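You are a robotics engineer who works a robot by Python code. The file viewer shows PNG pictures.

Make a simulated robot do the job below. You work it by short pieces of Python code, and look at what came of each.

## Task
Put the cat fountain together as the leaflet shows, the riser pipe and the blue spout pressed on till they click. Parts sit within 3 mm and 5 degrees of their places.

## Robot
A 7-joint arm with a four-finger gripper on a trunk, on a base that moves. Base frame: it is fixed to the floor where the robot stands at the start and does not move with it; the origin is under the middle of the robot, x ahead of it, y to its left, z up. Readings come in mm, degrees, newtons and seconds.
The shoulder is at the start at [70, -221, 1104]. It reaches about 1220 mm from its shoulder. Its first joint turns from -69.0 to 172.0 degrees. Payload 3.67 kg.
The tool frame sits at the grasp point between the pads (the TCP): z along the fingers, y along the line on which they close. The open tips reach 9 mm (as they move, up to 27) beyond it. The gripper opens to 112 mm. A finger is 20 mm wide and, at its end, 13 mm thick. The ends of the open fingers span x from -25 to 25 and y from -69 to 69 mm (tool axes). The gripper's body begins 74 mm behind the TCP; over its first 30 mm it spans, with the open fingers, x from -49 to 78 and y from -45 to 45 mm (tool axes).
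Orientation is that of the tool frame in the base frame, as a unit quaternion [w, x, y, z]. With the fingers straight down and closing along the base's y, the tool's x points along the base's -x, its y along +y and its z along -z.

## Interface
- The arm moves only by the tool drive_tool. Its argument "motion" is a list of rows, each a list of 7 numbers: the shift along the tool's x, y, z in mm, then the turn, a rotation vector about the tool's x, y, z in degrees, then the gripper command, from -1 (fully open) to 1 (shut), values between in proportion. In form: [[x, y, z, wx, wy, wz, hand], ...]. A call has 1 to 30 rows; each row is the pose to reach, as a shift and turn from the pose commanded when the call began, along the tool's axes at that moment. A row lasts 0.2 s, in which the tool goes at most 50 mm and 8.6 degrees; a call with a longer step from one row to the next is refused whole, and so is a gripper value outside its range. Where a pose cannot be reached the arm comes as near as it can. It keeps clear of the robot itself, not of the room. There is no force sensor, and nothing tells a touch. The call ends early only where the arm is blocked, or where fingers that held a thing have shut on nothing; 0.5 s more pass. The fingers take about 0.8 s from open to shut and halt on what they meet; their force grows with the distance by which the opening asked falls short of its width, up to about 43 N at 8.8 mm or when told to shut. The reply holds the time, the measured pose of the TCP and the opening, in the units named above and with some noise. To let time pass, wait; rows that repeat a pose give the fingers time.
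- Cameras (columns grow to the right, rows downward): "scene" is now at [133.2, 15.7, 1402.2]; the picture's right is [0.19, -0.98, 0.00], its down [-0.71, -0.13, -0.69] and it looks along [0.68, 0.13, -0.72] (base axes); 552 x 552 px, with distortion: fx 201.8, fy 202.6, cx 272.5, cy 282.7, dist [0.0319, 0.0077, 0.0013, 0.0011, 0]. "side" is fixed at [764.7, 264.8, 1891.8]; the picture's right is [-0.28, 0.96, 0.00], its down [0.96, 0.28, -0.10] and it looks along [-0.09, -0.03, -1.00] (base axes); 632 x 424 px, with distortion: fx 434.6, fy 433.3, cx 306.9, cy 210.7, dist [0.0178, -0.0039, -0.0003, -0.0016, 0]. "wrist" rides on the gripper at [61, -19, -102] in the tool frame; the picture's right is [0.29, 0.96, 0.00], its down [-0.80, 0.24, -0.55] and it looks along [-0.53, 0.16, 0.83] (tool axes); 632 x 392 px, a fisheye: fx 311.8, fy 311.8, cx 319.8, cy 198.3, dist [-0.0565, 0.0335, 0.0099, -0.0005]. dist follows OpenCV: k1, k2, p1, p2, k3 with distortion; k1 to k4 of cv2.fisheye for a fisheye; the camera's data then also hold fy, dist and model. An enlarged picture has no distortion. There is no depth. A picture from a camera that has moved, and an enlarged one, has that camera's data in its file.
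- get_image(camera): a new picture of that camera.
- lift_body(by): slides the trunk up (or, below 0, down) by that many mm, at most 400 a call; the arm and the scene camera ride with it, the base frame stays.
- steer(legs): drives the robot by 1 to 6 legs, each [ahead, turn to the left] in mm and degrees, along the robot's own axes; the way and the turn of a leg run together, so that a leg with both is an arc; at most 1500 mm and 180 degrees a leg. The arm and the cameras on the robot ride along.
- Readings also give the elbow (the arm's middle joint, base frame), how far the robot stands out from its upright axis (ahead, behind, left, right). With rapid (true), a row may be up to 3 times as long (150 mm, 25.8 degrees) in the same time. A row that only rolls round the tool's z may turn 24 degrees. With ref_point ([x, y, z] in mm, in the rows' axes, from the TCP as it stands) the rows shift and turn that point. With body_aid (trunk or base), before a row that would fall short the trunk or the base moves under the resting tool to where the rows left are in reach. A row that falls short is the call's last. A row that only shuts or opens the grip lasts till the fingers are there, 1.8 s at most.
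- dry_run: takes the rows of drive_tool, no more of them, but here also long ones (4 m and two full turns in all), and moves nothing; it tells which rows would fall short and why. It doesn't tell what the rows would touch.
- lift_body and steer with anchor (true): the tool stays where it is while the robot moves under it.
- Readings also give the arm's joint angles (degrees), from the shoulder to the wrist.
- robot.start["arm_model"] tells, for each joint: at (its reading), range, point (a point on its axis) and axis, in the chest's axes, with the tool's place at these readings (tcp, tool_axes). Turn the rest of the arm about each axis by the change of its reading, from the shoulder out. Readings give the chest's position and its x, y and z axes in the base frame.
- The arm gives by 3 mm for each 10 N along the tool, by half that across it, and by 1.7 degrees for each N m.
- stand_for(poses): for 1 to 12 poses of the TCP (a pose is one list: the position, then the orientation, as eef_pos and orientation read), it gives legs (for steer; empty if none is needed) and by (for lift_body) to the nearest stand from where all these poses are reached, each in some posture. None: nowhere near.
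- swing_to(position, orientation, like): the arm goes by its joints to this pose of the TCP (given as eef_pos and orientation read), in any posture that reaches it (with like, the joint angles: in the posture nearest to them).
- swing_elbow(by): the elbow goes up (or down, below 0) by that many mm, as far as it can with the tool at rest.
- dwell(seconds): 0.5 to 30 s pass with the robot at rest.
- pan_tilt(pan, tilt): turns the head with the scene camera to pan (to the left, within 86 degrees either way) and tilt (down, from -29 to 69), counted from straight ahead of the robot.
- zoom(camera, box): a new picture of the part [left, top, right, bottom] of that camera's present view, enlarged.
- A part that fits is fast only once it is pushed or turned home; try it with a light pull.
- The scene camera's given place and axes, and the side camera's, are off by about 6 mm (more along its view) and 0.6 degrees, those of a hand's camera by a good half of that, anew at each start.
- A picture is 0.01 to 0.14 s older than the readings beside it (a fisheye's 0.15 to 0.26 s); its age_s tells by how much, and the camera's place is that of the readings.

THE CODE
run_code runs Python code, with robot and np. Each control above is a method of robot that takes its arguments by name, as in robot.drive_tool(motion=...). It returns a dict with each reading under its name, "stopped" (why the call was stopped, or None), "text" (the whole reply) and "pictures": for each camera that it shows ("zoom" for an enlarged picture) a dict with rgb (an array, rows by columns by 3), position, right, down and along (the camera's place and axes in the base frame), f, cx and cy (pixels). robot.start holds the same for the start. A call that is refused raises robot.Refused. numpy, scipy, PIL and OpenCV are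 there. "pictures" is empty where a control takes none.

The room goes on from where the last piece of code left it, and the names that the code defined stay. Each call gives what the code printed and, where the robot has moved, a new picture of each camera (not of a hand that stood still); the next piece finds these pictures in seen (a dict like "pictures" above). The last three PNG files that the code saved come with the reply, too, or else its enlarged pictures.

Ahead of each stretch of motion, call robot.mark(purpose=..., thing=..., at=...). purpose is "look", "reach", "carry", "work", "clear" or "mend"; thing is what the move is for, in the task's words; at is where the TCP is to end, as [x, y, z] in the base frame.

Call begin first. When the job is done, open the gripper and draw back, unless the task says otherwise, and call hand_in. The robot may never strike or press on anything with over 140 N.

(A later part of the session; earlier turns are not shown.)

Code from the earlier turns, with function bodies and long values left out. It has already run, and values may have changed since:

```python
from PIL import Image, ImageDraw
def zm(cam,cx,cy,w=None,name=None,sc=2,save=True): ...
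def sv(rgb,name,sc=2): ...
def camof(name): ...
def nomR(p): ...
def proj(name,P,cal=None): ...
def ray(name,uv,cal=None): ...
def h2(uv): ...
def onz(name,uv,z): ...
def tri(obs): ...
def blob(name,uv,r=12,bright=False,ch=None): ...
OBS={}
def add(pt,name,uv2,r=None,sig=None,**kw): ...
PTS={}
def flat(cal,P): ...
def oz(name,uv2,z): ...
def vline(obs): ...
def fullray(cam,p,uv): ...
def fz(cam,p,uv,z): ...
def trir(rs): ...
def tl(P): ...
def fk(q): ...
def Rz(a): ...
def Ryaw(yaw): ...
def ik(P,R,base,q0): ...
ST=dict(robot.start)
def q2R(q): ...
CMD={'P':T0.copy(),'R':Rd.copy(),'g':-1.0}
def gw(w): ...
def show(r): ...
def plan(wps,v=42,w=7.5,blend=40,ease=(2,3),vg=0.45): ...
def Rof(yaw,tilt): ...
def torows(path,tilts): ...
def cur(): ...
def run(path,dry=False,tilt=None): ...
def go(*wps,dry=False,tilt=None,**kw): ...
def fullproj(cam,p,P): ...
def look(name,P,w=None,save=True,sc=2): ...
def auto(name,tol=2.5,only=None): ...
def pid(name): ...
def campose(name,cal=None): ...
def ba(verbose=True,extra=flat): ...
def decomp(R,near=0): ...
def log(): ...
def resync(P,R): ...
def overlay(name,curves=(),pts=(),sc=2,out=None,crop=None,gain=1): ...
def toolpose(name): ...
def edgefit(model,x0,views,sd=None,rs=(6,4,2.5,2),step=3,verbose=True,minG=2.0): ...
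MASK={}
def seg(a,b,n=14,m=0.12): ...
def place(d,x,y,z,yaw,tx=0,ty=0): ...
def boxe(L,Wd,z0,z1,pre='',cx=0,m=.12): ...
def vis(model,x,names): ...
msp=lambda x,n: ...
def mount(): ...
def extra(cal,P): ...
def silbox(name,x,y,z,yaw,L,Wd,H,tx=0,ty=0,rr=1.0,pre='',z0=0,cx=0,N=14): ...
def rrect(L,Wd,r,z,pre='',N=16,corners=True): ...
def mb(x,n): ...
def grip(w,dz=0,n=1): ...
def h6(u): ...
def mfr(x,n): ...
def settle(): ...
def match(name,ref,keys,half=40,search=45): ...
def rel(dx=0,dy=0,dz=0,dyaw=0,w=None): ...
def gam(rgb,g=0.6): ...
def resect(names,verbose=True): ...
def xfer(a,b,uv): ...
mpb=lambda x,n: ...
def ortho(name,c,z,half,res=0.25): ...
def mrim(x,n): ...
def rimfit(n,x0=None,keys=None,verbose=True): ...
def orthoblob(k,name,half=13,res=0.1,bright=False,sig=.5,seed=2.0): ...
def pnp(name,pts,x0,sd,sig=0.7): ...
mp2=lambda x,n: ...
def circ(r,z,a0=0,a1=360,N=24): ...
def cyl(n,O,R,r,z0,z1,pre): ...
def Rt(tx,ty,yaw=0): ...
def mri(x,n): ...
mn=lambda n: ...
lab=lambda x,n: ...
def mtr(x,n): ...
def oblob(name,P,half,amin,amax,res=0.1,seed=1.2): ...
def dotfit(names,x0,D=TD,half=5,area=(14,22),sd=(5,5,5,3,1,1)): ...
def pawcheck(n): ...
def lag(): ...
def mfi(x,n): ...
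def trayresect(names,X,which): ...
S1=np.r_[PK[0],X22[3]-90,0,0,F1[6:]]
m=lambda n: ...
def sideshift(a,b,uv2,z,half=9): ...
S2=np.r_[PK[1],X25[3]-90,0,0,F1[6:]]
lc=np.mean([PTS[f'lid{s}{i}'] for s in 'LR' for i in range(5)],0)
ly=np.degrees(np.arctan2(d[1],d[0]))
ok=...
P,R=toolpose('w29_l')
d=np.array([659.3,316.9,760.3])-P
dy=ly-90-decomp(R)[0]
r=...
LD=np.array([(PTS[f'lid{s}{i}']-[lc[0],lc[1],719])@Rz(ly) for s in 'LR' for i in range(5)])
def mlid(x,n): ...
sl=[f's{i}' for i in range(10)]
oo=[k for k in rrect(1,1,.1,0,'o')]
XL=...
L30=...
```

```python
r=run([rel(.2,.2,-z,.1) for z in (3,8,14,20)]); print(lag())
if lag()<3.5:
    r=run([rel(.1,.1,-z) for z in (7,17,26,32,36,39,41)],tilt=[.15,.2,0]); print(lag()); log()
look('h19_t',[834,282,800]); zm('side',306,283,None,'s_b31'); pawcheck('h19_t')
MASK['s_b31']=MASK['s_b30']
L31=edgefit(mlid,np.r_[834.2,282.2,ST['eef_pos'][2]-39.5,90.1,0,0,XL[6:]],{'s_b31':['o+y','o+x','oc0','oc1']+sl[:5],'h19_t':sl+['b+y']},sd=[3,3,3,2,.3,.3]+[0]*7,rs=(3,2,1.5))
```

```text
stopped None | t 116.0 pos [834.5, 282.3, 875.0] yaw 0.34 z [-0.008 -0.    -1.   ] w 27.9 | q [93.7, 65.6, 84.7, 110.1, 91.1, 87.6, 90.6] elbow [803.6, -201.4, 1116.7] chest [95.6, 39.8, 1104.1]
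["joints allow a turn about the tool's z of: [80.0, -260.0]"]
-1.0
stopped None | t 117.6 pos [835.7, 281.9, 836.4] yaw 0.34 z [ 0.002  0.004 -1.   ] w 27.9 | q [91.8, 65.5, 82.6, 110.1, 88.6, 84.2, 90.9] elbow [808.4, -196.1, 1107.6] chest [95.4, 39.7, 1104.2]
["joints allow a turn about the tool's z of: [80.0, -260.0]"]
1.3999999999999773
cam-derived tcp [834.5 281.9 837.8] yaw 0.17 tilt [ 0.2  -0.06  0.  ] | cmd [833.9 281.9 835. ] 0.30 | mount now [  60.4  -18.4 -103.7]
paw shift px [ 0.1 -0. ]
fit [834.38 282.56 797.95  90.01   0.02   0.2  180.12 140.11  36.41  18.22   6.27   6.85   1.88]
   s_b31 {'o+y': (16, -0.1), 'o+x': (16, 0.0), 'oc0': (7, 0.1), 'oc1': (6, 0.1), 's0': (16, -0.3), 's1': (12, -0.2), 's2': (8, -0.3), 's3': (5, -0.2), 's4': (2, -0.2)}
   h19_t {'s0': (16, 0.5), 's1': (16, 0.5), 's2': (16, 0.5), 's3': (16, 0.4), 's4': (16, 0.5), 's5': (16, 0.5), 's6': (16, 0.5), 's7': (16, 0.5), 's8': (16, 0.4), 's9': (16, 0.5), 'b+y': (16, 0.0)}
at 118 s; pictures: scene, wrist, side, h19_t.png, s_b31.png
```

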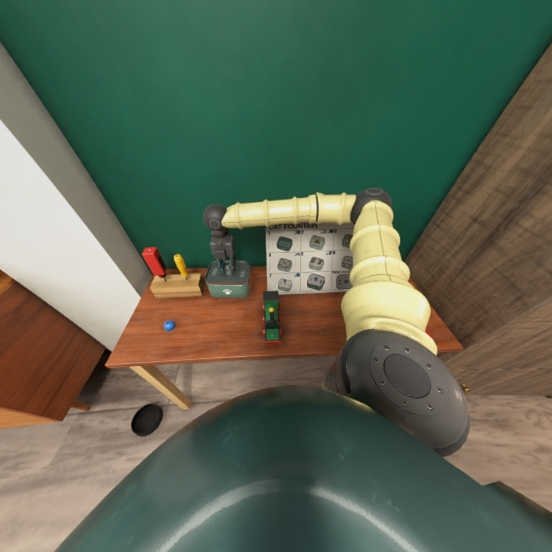

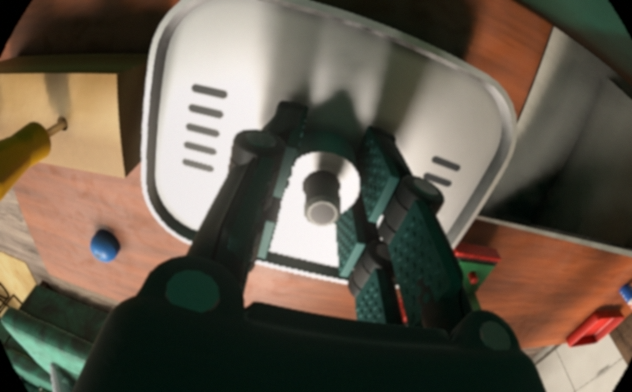

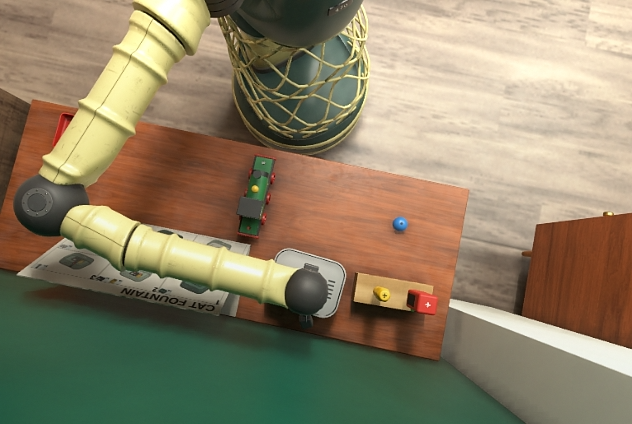

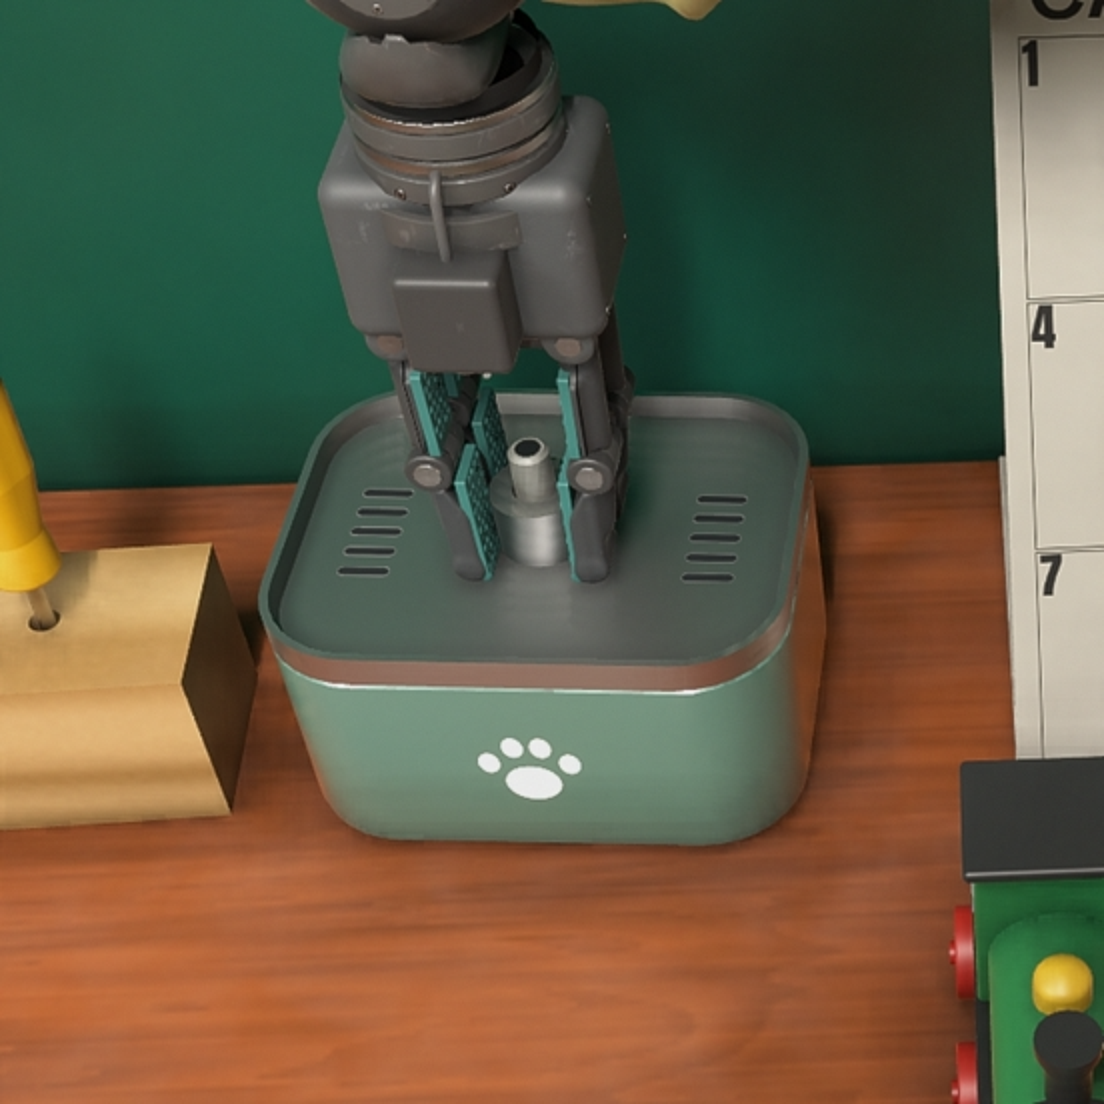

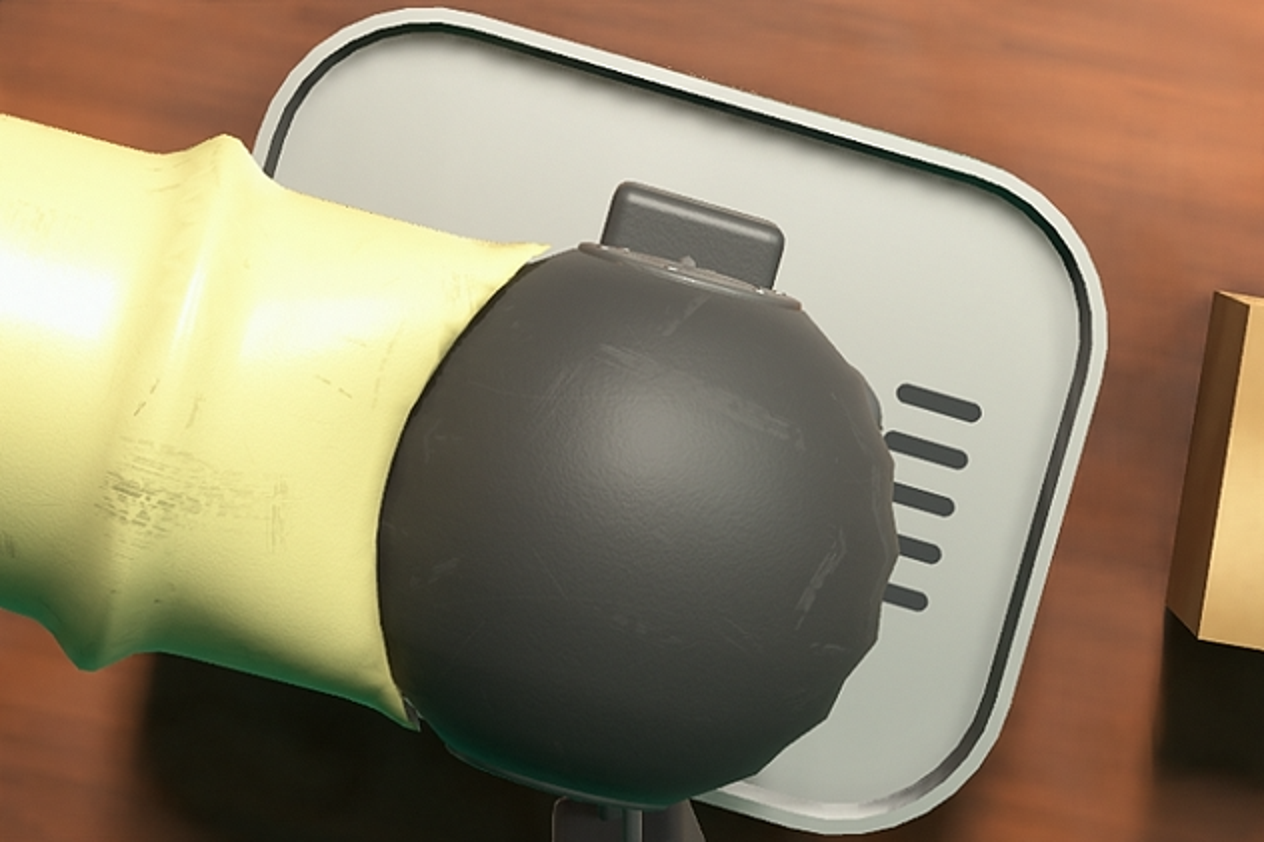

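```python
def mspo(x,n):
    O=np.array(x[:3]); R=Rt(x[3],x[4]); d=cyl(n,O,R,x[5],0,x[6],'c'); d['dot']=circ(x[8],x[7],N=12)@R.T+O; return d
c=PTS['spout']
XO=edgefit(mspo,[c[0],c[1],719,0,0,19,12,c[2]-719,3.3],{'w0_small':['ctn','cbn','dot'],'h3_r':['ctn','cbn','dot'],'w30_s':['ctn','cbn','dot']},sd=[1,1,.3,0,0,2,3,1,1],rs=(5,3,2))
robot.mark(purpose='clear',thing='lid',at=[834,282,890])
r=grip(40)
robot.mark(purpose='reach',thing='blue spout',at=[621.5,481.8,748])
r=go((833,282,908,.3,gw(40)),(c[0]-.3,c[1]-.5,868,.3,gw(54)),(c[0]-.3,c[1]-.5,782,.3,gw(54)),blend=[24,45],v=40,dry=True)
```

```text
fit [621.37 481.68 719.27   0.     0.    18.91  12.29  25.97   3.37]
   w0_small {'ctn': (13, -0.0), 'cbn': (14, -0.1), 'dot': (12, 0.1)}
   h3_r {'ctn': (13, -0.1), 'cbn': (13, 0.0), 'dot': (12, 0.1)}
   w30_s {'ctn': (14, 0.1), 'cbn': (13, 0.1), 'dot': (12, -0.4)}
stopped None | t 118.2 pos [833.6, 283.4, 836.5] yaw 0.23 z [-0.     0.002 -1.   ] w 40.5 | q [91.7, 65.5, 82.5, 110.1, 88.6, 84.1, 90.9] elbow [808.4, -196.1, 1107.6] chest [95.3, 39.7, 1104.1]
["joints allow a turn about the tool's z of: [80.0, -260.0]"]
14 rows: every row is in reach
at 118 s; pictures: scene, wrist, side
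```

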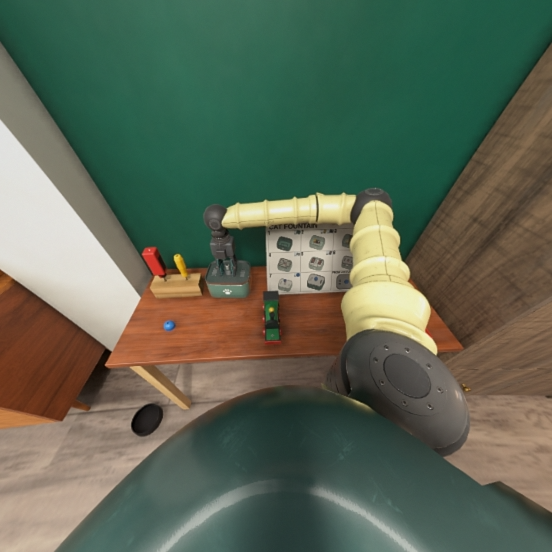

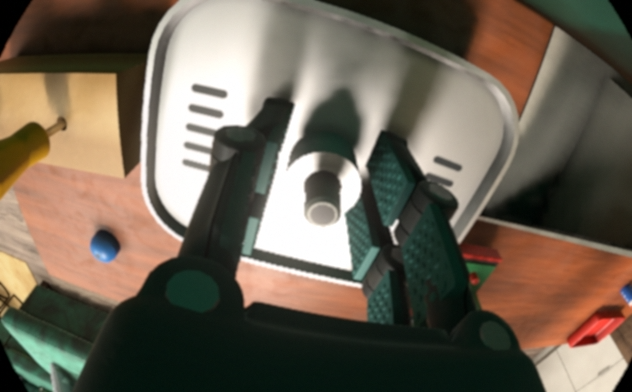

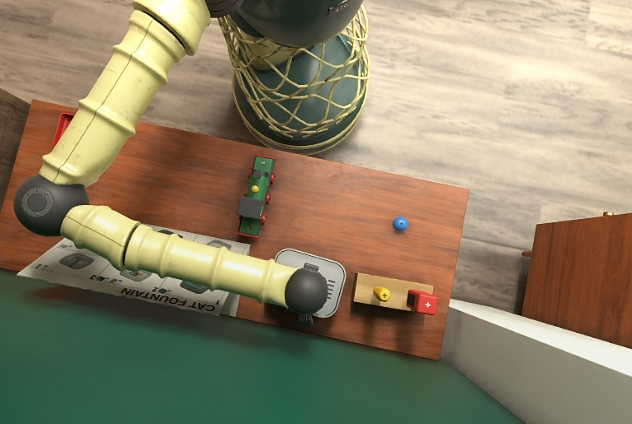

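```python
r=go((833,282,908,.3,gw(40)),(c[0]-.3,c[1]-.5,868,.3,gw(54)),(c[0]-.3,c[1]-.5,782,.3,gw(54)),blend=[24,45],v=40); settle()
look('w32_s',[c[0],c[1],735],170); look('h20_t',[834,282,810]); zm('side',306,283,None,'s_b32'); pawcheck('h20_t')
x=edgefit(mspo,XO,{'w32_s':['ctn','cbn','dot']},sd=[3,3,1.5,0,0,0,0,0,0],rs=(14,8,4,2)); P,R=toolpose('w32_s'); DS=x[:3]-P; print(DS,decomp(R))
L32=edgefit(mlid,L31,{'s_b32':oo+sl,'h20_t':sl+['b+y']},sd=[3,3,3,2,1,1]+[0]*7,rs=(3,2,1.5),verbose=False); print('lid',L32[:6].round(2))
PTS['rtop']=tri([('s_b32',blob('s_b32',proj('s_b32',PTS['rtop']),14)),('h20_t',blob('h20_t',proj('h20_t',PTS['rtop']),9))]); print(PTS['rtop'])
```

```text
stopped None | t 121.4 pos [622.0, 481.7, 779.6] yaw 0.23 z [-0.004 -0.    -1.   ] w 53.1 | q [87.5, 38.5, 80.9, 109.3, 84.8, 80.6, 117.7] elbow [812.2, 48.4, 1085.7] chest [93.5, 39.1, 1108.4]
["joints allow a turn about the tool's z of: [50.0, -290.0]"]
stopped None | t 121.9 pos [622.1, 481.4, 779.7] yaw 0.23 z [-0.004  0.002 -1.   ] w 53.1 | q [87.5, 38.5, 80.9, 109.3, 84.8, 80.6, 117.7] elbow [812.2, 48.4, 1085.7] chest [93.4, 39.1, 1108.4]
cam-derived tcp [623.1 482.1 780.3] yaw 0.14 tilt [-0.07  0.17  0.  ] | cmd [621.2 481.2 782. ] 0.30 | mount now [  62.4  -19.5 -103. ]
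paw shift px [0.07 0.02]
fit [622.   482.36 719.16   0.     0.    18.91  12.29  25.97   3.37]
   w32_s {'ctn': (13, 0.2), 'cbn': (13, -0.1), 'dot': (12, -0.6)}
[ -1.09120008   0.23479441 -61.14400817] (np.float64(0.14177404757700174), array([-0.06791872,  0.16923503,  0.        ]))
lid [834.4  282.36 797.92  90.04   0.02   0.22]
[834.04792608 282.1225844  849.29115196]
at 122 s; pictures: scene, wrist, side, w32_s.png, h20_t.png, s_b32.png
```

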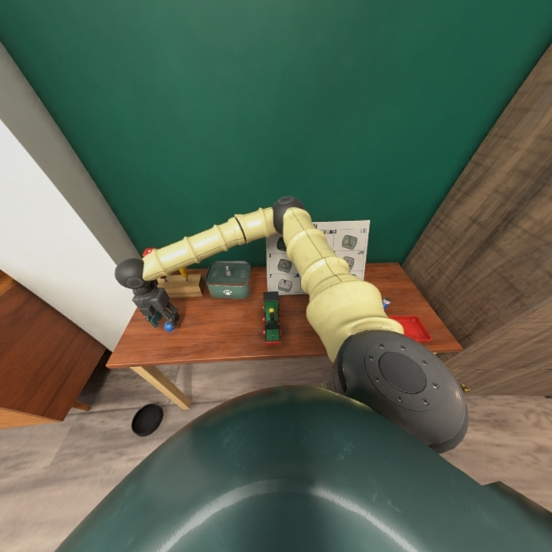

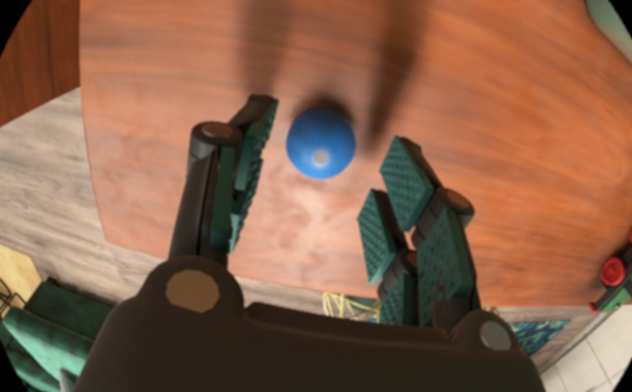

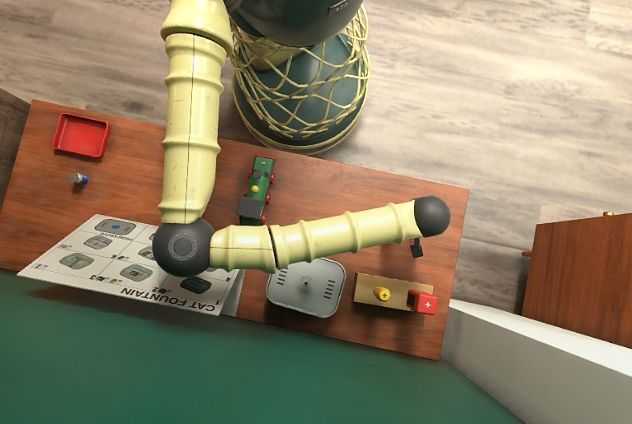

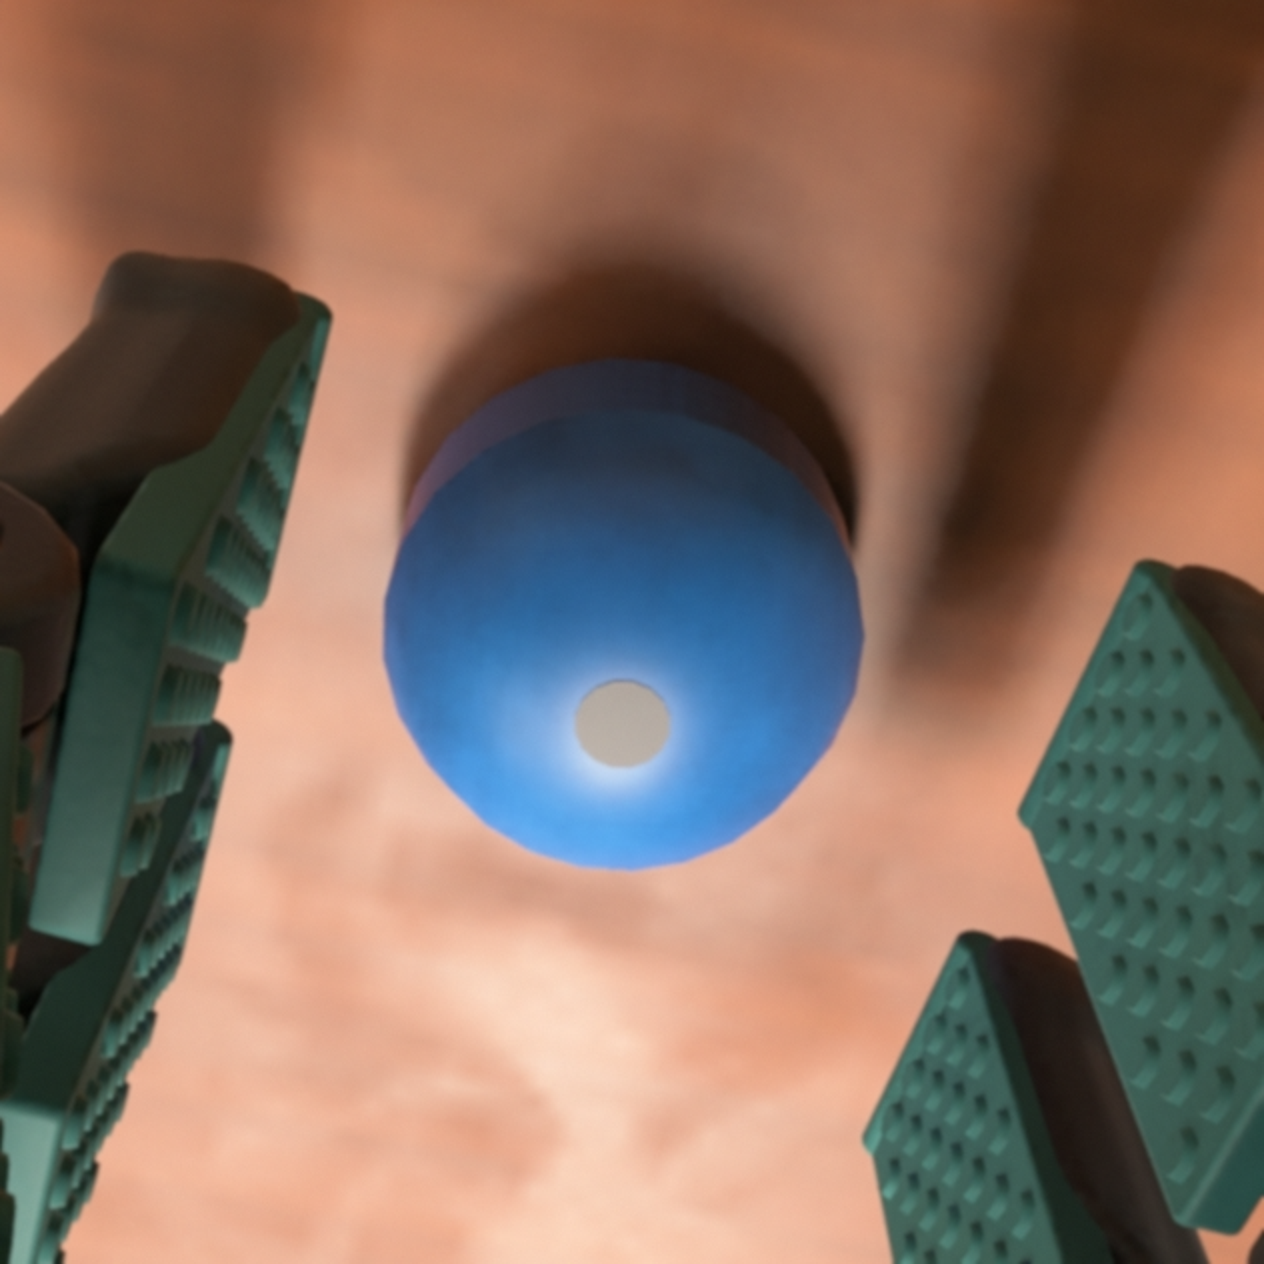

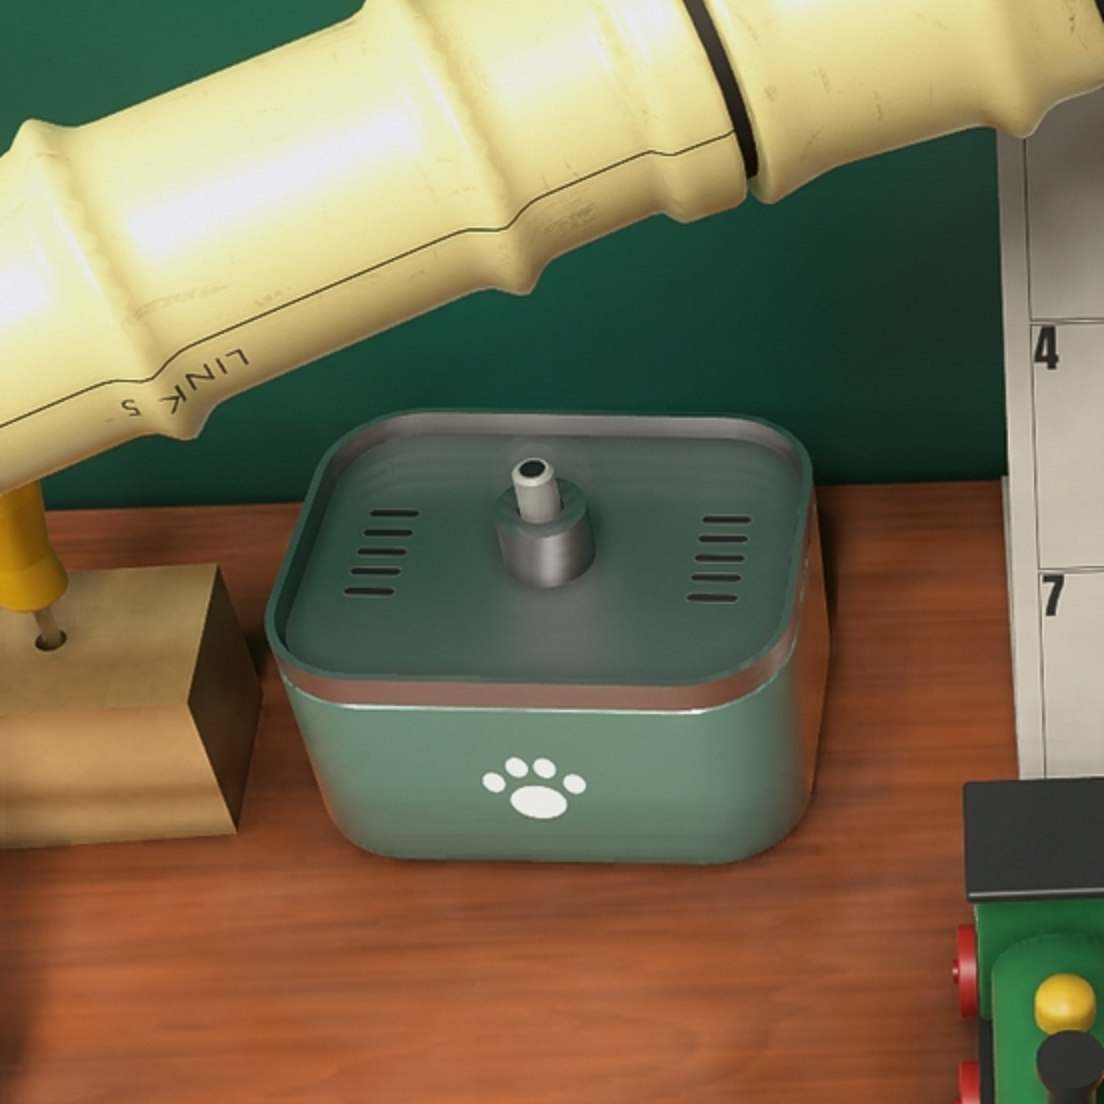

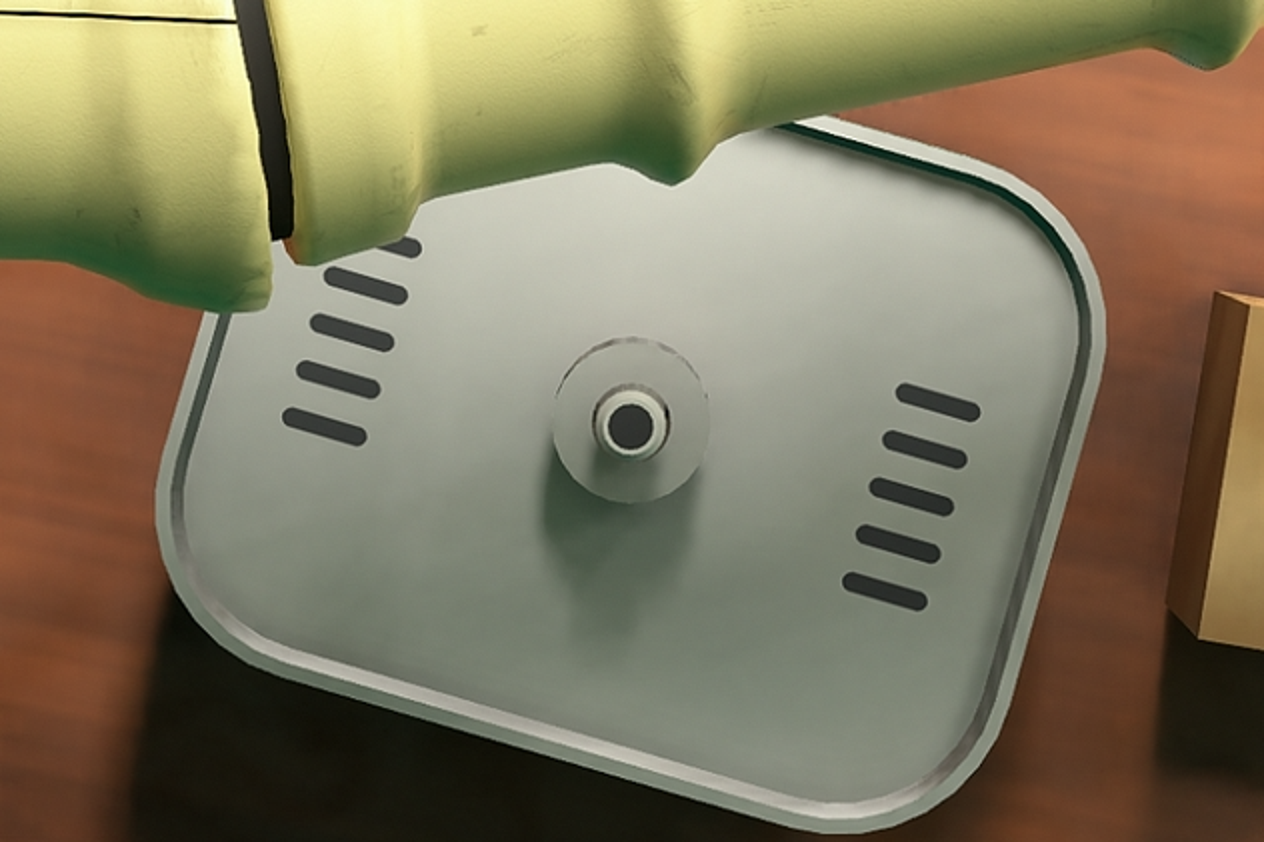

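```python
r=run([rel(-1.0*a,.2*a,-31.6*b,0,w) for a,b,w in [(.6,.2,52),(1,.55,49),(1,.85,49),(1,.97,49),(1,1,49)]])
r=grip(22); log()
if 31<ST['gripper_width']<39:
    robot.mark(purpose='carry',thing='blue spout',at=[834,282.1,868])
    g=CMD['g']
    r=go((626,476,903,.3,g),(833.7,281.9,903,.3,g),(833.7,281.9,884,.3,g),blend=[70,14],v=40,ease=(3,3)); settle()
    look('w33_s',[834,290,830],260); look('h21_t',[834,282,835]); pawcheck('h21_t')
```

```text
stopped None | t 123.5 pos [621.4, 482.9, 750.4] yaw 0.23 z [-0.004  0.002 -1.   ] w 49.0 | q [85.9, 38.0, 79.9, 108.5, 83.0, 79.1, 117.7] elbow [813.0, 52.7, 1064.9] chest [94.1, 40.5, 1104.0]
["joints allow a turn about the tool's z of: [50.0, -290.0]"]
stopped None | t 124.1 pos [621.9, 482.7, 750.0] yaw 0.23 z [-0.004  0.002 -1.   ] w 35.6 | q [85.9, 38.0, 79.9, 108.4, 83.0, 79.0, 117.7] elbow [809.7, 53.2, 1066.6] chest [94.1, 40.5, 1104.0]
["joints allow a turn about the tool's z of: [50.0, -290.0]"]
cam-derived tcp [622.5 484.3 749.7] yaw 0.25 tilt [0.02 0.37 0.  ] | cmd [620.2 481.4 750.4] 0.30 | mount now [  62.3  -20.3 -101.9]
stopped None | t 127.4 pos [836.5, 281.0, 884.5] yaw 0.23 z [-0.004  0.002 -1.   ] w 35.6 | q [93.8, 65.7, 85.2, 110.0, 91.2, 88.2, 90.5] elbow [810.4, -197.4, 1121.9] chest [93.9, 40.0, 1108.4]
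["joints allow a turn about the tool's z of: [80.0, -260.0]"]
stopped None | t 127.9 pos [836.5, 281.0, 884.7] yaw 0.23 z [-0.004  0.002 -1.   ] w 35.6 | q [93.8, 65.7, 85.2, 110.0, 91.2, 88.2, 90.5] elbow [810.4, -197.4, 1121.9] chest [93.9, 40.1, 1108.4]
cam-derived tcp [836.  281.6 886.7] yaw 0.21 tilt [0.01 0.24 0.  ] | cmd [833.7 281.9 884. ] 0.30 | mount now [  61.   -19.3 -104.3]
paw shift px [ 0.09 -0.11]
at 128 s; pictures: scene, wrist, side, w33_s.png, h21_t.png
```

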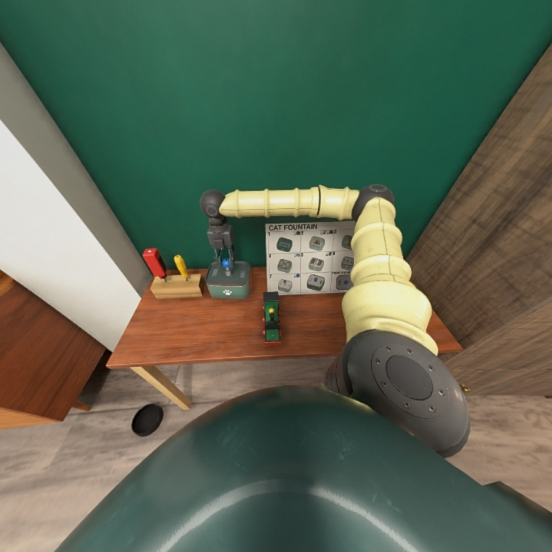

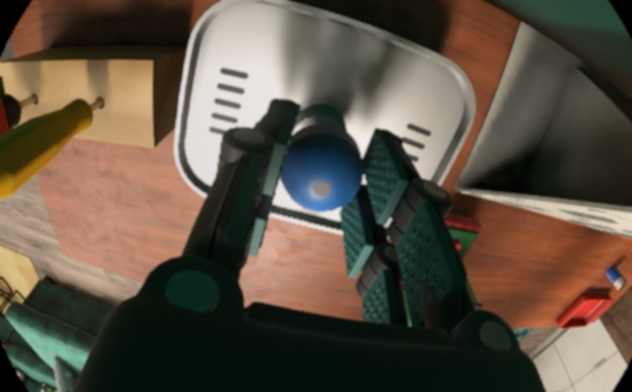

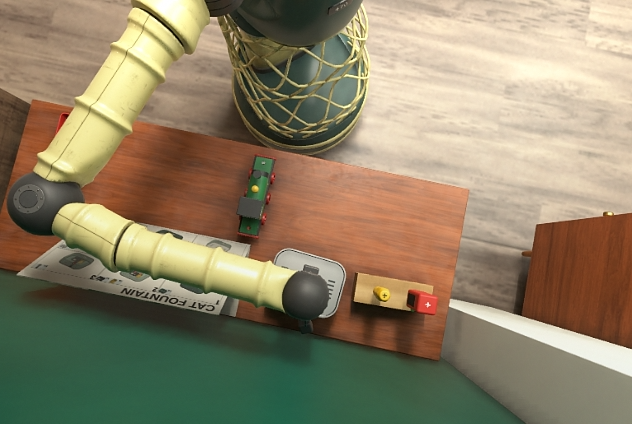

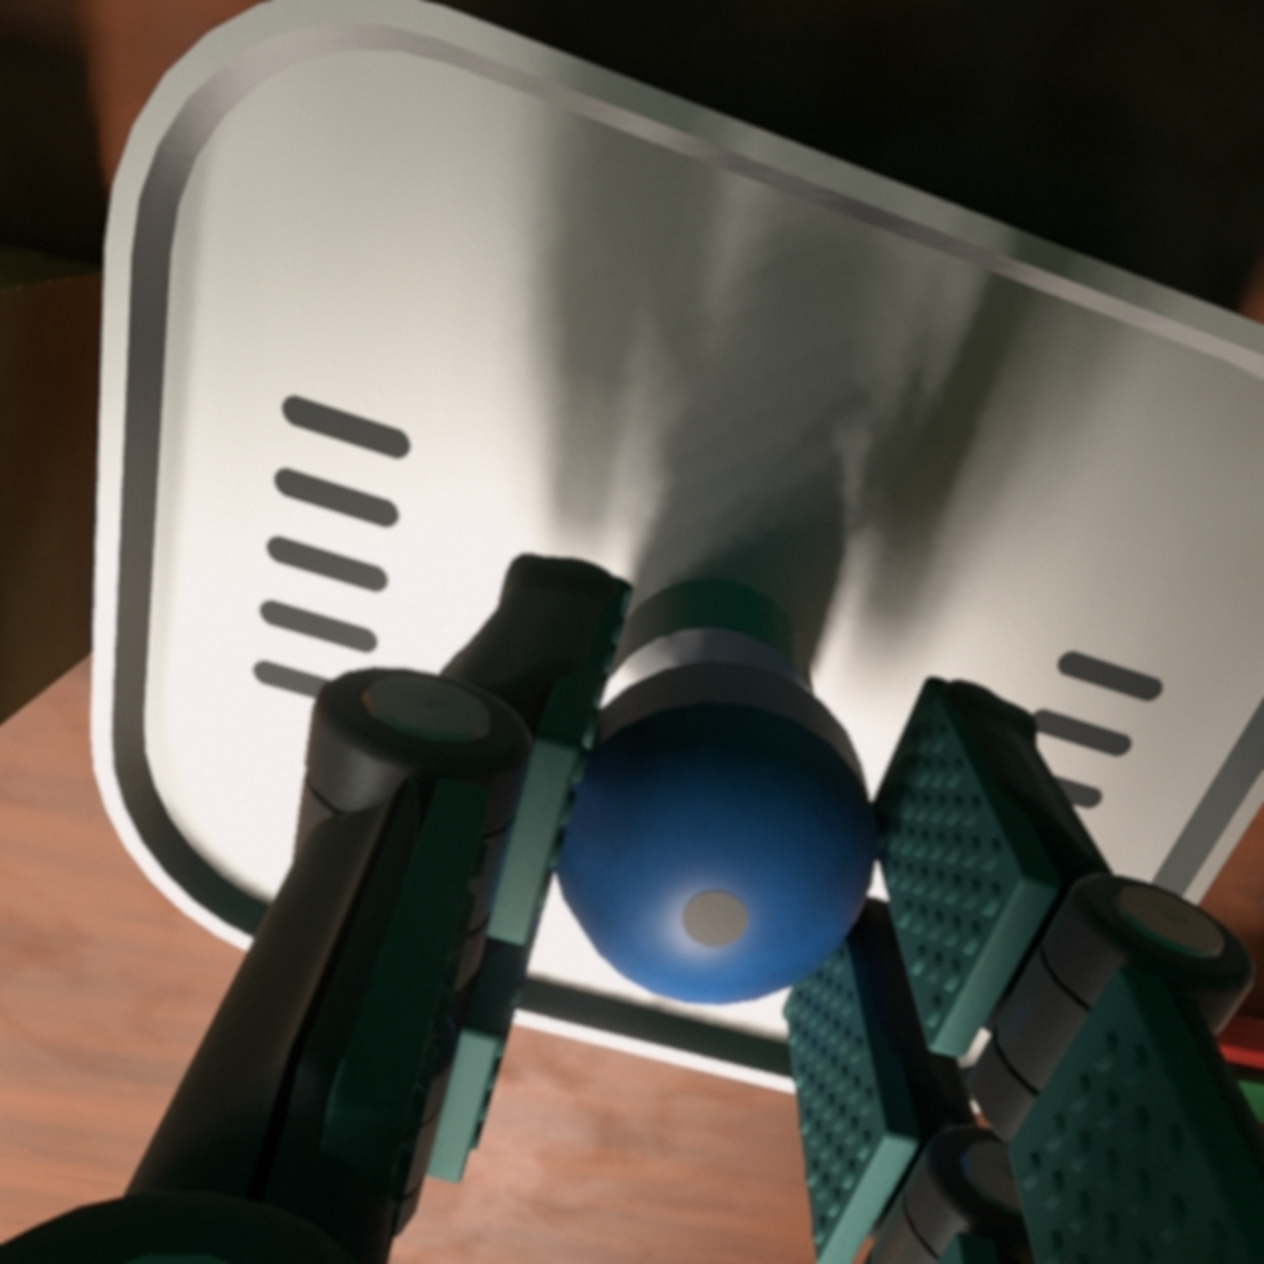

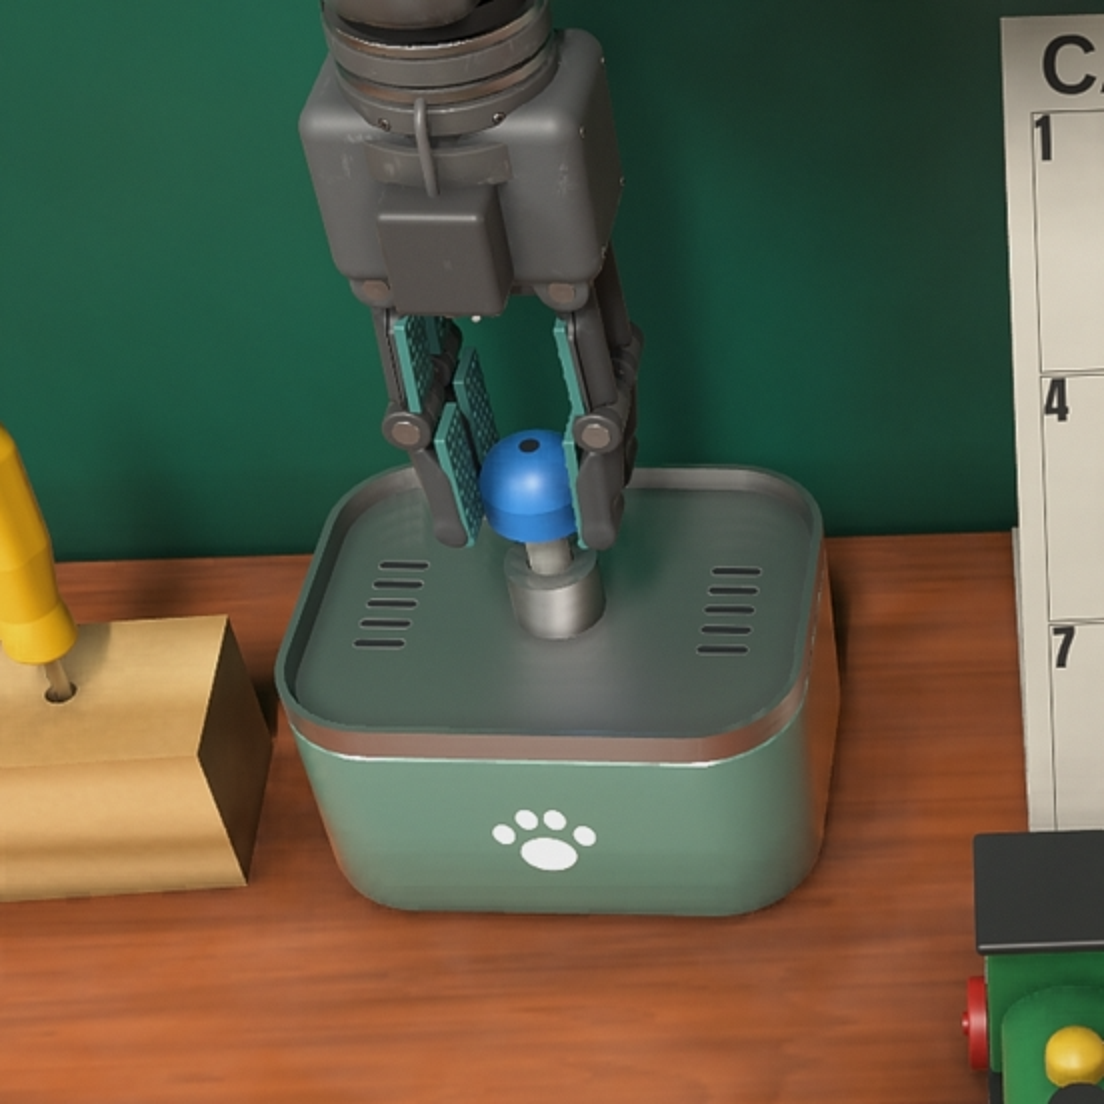

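```python
for i,d in enumerate(LD): PTS[f'S{i}']=Rt(0,0,L32[3])@d+L32[:3]; OBS[f'S{i}']={}
def spoutpose(w,h,x0=None):
    print([orthoblob(f'S{i}',w) for i in (1,2,3,4,9)]); resect([w]); P,R=toolpose(w); y,t=decomp(R); B=P+R[:,2]*30.7
    x=edgefit(mspo,np.r_[B,t[:2],XO[5:]],{w:['ctn','cbn','dot'],h:['cbn','dot']},sd=[3,3,3,.3,.3,0,0,0,0],rs=(6,4,2,1.5)); print('in hand',((x[:3]-P)@R).round(2)); return x
O33=spoutpose('w33_s','h21_t'); print('to go',PTS['rtop']-O33[:3]); zm('side',306,283,None,'s_b33',save=False)
a=overlay('h21_t',[mspo(O33,'h21_t')],sc=8,crop=(1750,1600,2550,2400),out=False); b=overlay('w33_s',[mspo(O33,'w33_s')],sc=3,crop=(680,800,1480,1600),out=False,gain=1.4)
Image.fromarray(np.hstack([a,b])).save('a.png')
```

```text
[array([-0.5,  0.1]), array([-0.4,  0.1]), array([-0.4,  0.1]), array([-0.3,  0.1]), array([-0.4, -0.4])]
w33 [ 0.14  0.04 -0.69  0.01 -0.01  0.02] cost 0.3 tcp [836.16 281.63 885.95]
fit [835.68 281.62 855.09   0.05   0.25  18.91  12.29  25.97   3.37]
   w33_s {'ctn': (13, 0.1), 'cbn': (12, 0.0), 'dot': (11, -0.3)}
   h21_t {'cbn': (9, -0.1), 'dot': (12, 0.2)}
in hand [-0.35  0.02 30.86]
to go [-1.63044854  0.50310674 -5.80215108]
at 128 s; pictures: a.png
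```

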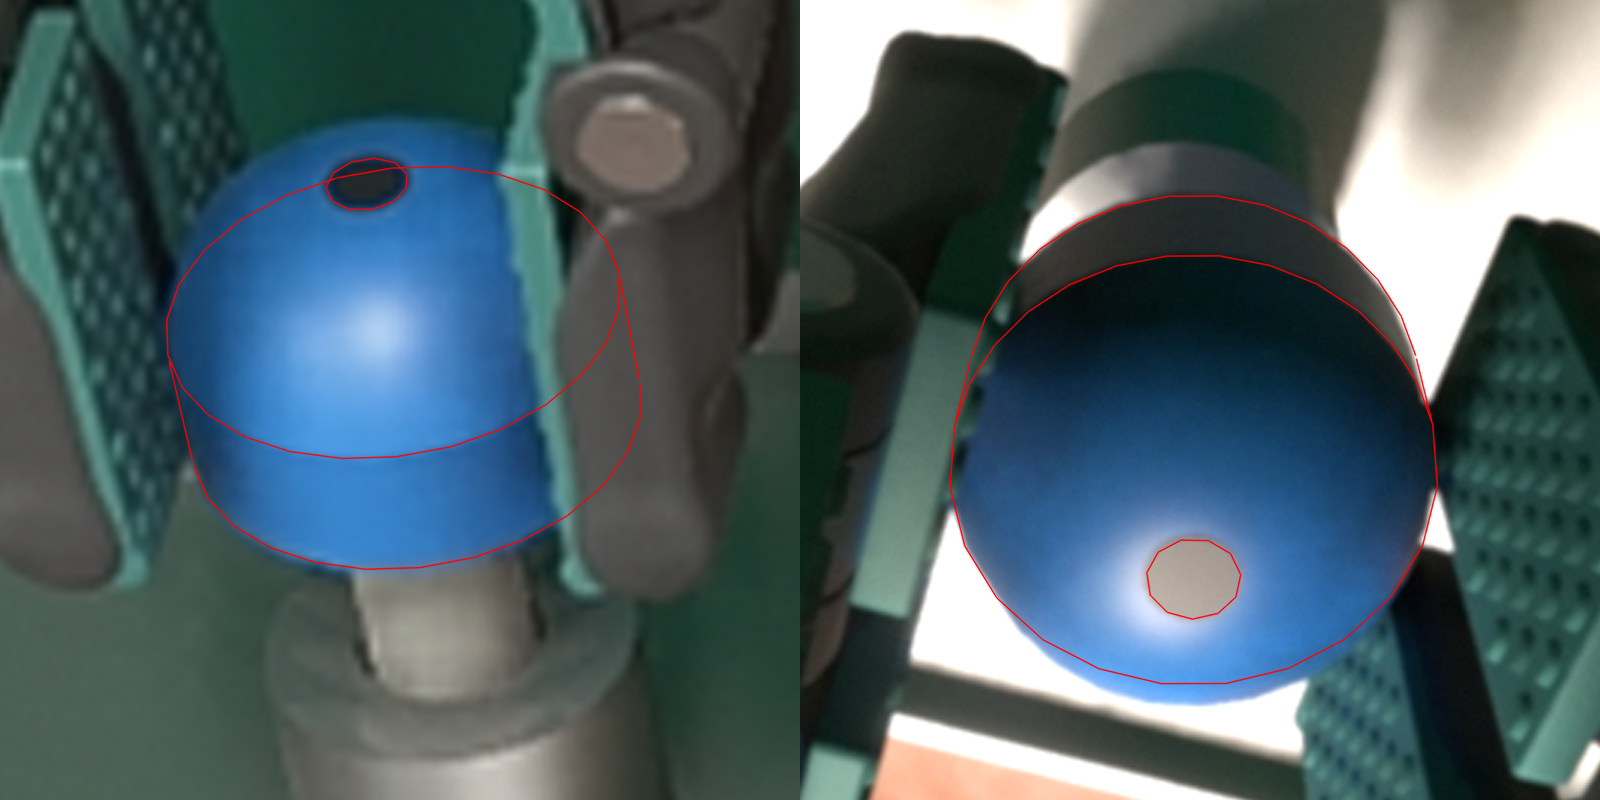

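```python
robot.mark(purpose='work',thing='blue spout',at=[834,282,869])
run([rel(-1.2,0.4,-2.0),rel(-1.6,0.5,-4.3)])
settle()
look('w34_s',[834,290,830],260); look('h22_t',[834,282,835])
x=spoutpose('w34_s','h22_t'); print(x[:5].round(2), 'to go',(PTS['rtop']-x[:3]).round(2))
```

```text
stopped None | t 128.6 pos [833.9, 282.5, 880.3] yaw 0.23 z [-0.004  0.002 -1.   ] w 35.6 | q [93.5, 65.6, 84.9, 110.2, 90.9, 87.8, 90.8] elbow [809.3, -192.9, 1122.0] chest [93.9, 40.1, 1108.4]
["joints allow a turn about the tool's z of: [80.0, -260.0]"]
stopped None | t 129.1 pos [833.9, 282.5, 880.6] yaw 0.23 z [-0.004  0.002 -1.   ] w 35.6 | q [93.5, 65.7, 85.0, 110.2, 90.9, 87.8, 90.8] elbow [809.3, -192.9, 1122.0] chest [93.9, 40.1, 1108.4]
cam-derived tcp [833.  282.3 880.6] yaw 0.23 tilt [-0.03  0.31  0.  ] | cmd [832.1 282.4 879.7] 0.30 | mount now [  60.7  -18.6 -102.3]
[array([-0.8, -0.5]), array([-0.8, -0.5]), array([-0.8, -0.5]), array([-0.8, -0.5]), array([-0.9, -0.3])]
w34 [ 0.82  0.39  0.3   0.02 -0.03  0.02] cost 0.5 tcp [833.85 282.7  880.91]
fit [833.35 282.68 850.01   0.08   0.25  18.91  12.29  25.97   3.37]
   w34_s {'ctn': (13, 0.1), 'cbn': (13, -0.1), 'dot': (11, -0.4)}
   h22_t {'cbn': (11, -0.0), 'dot': (12, 0.2)}
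in hand [-0.35  0.01 30.91]
[833.35 282.68 850.01   0.08   0.25] to go [ 0.7  -0.55 -0.71]
at 129 s; pictures: scene, wrist, side, w34_s.png, h22_t.png
```

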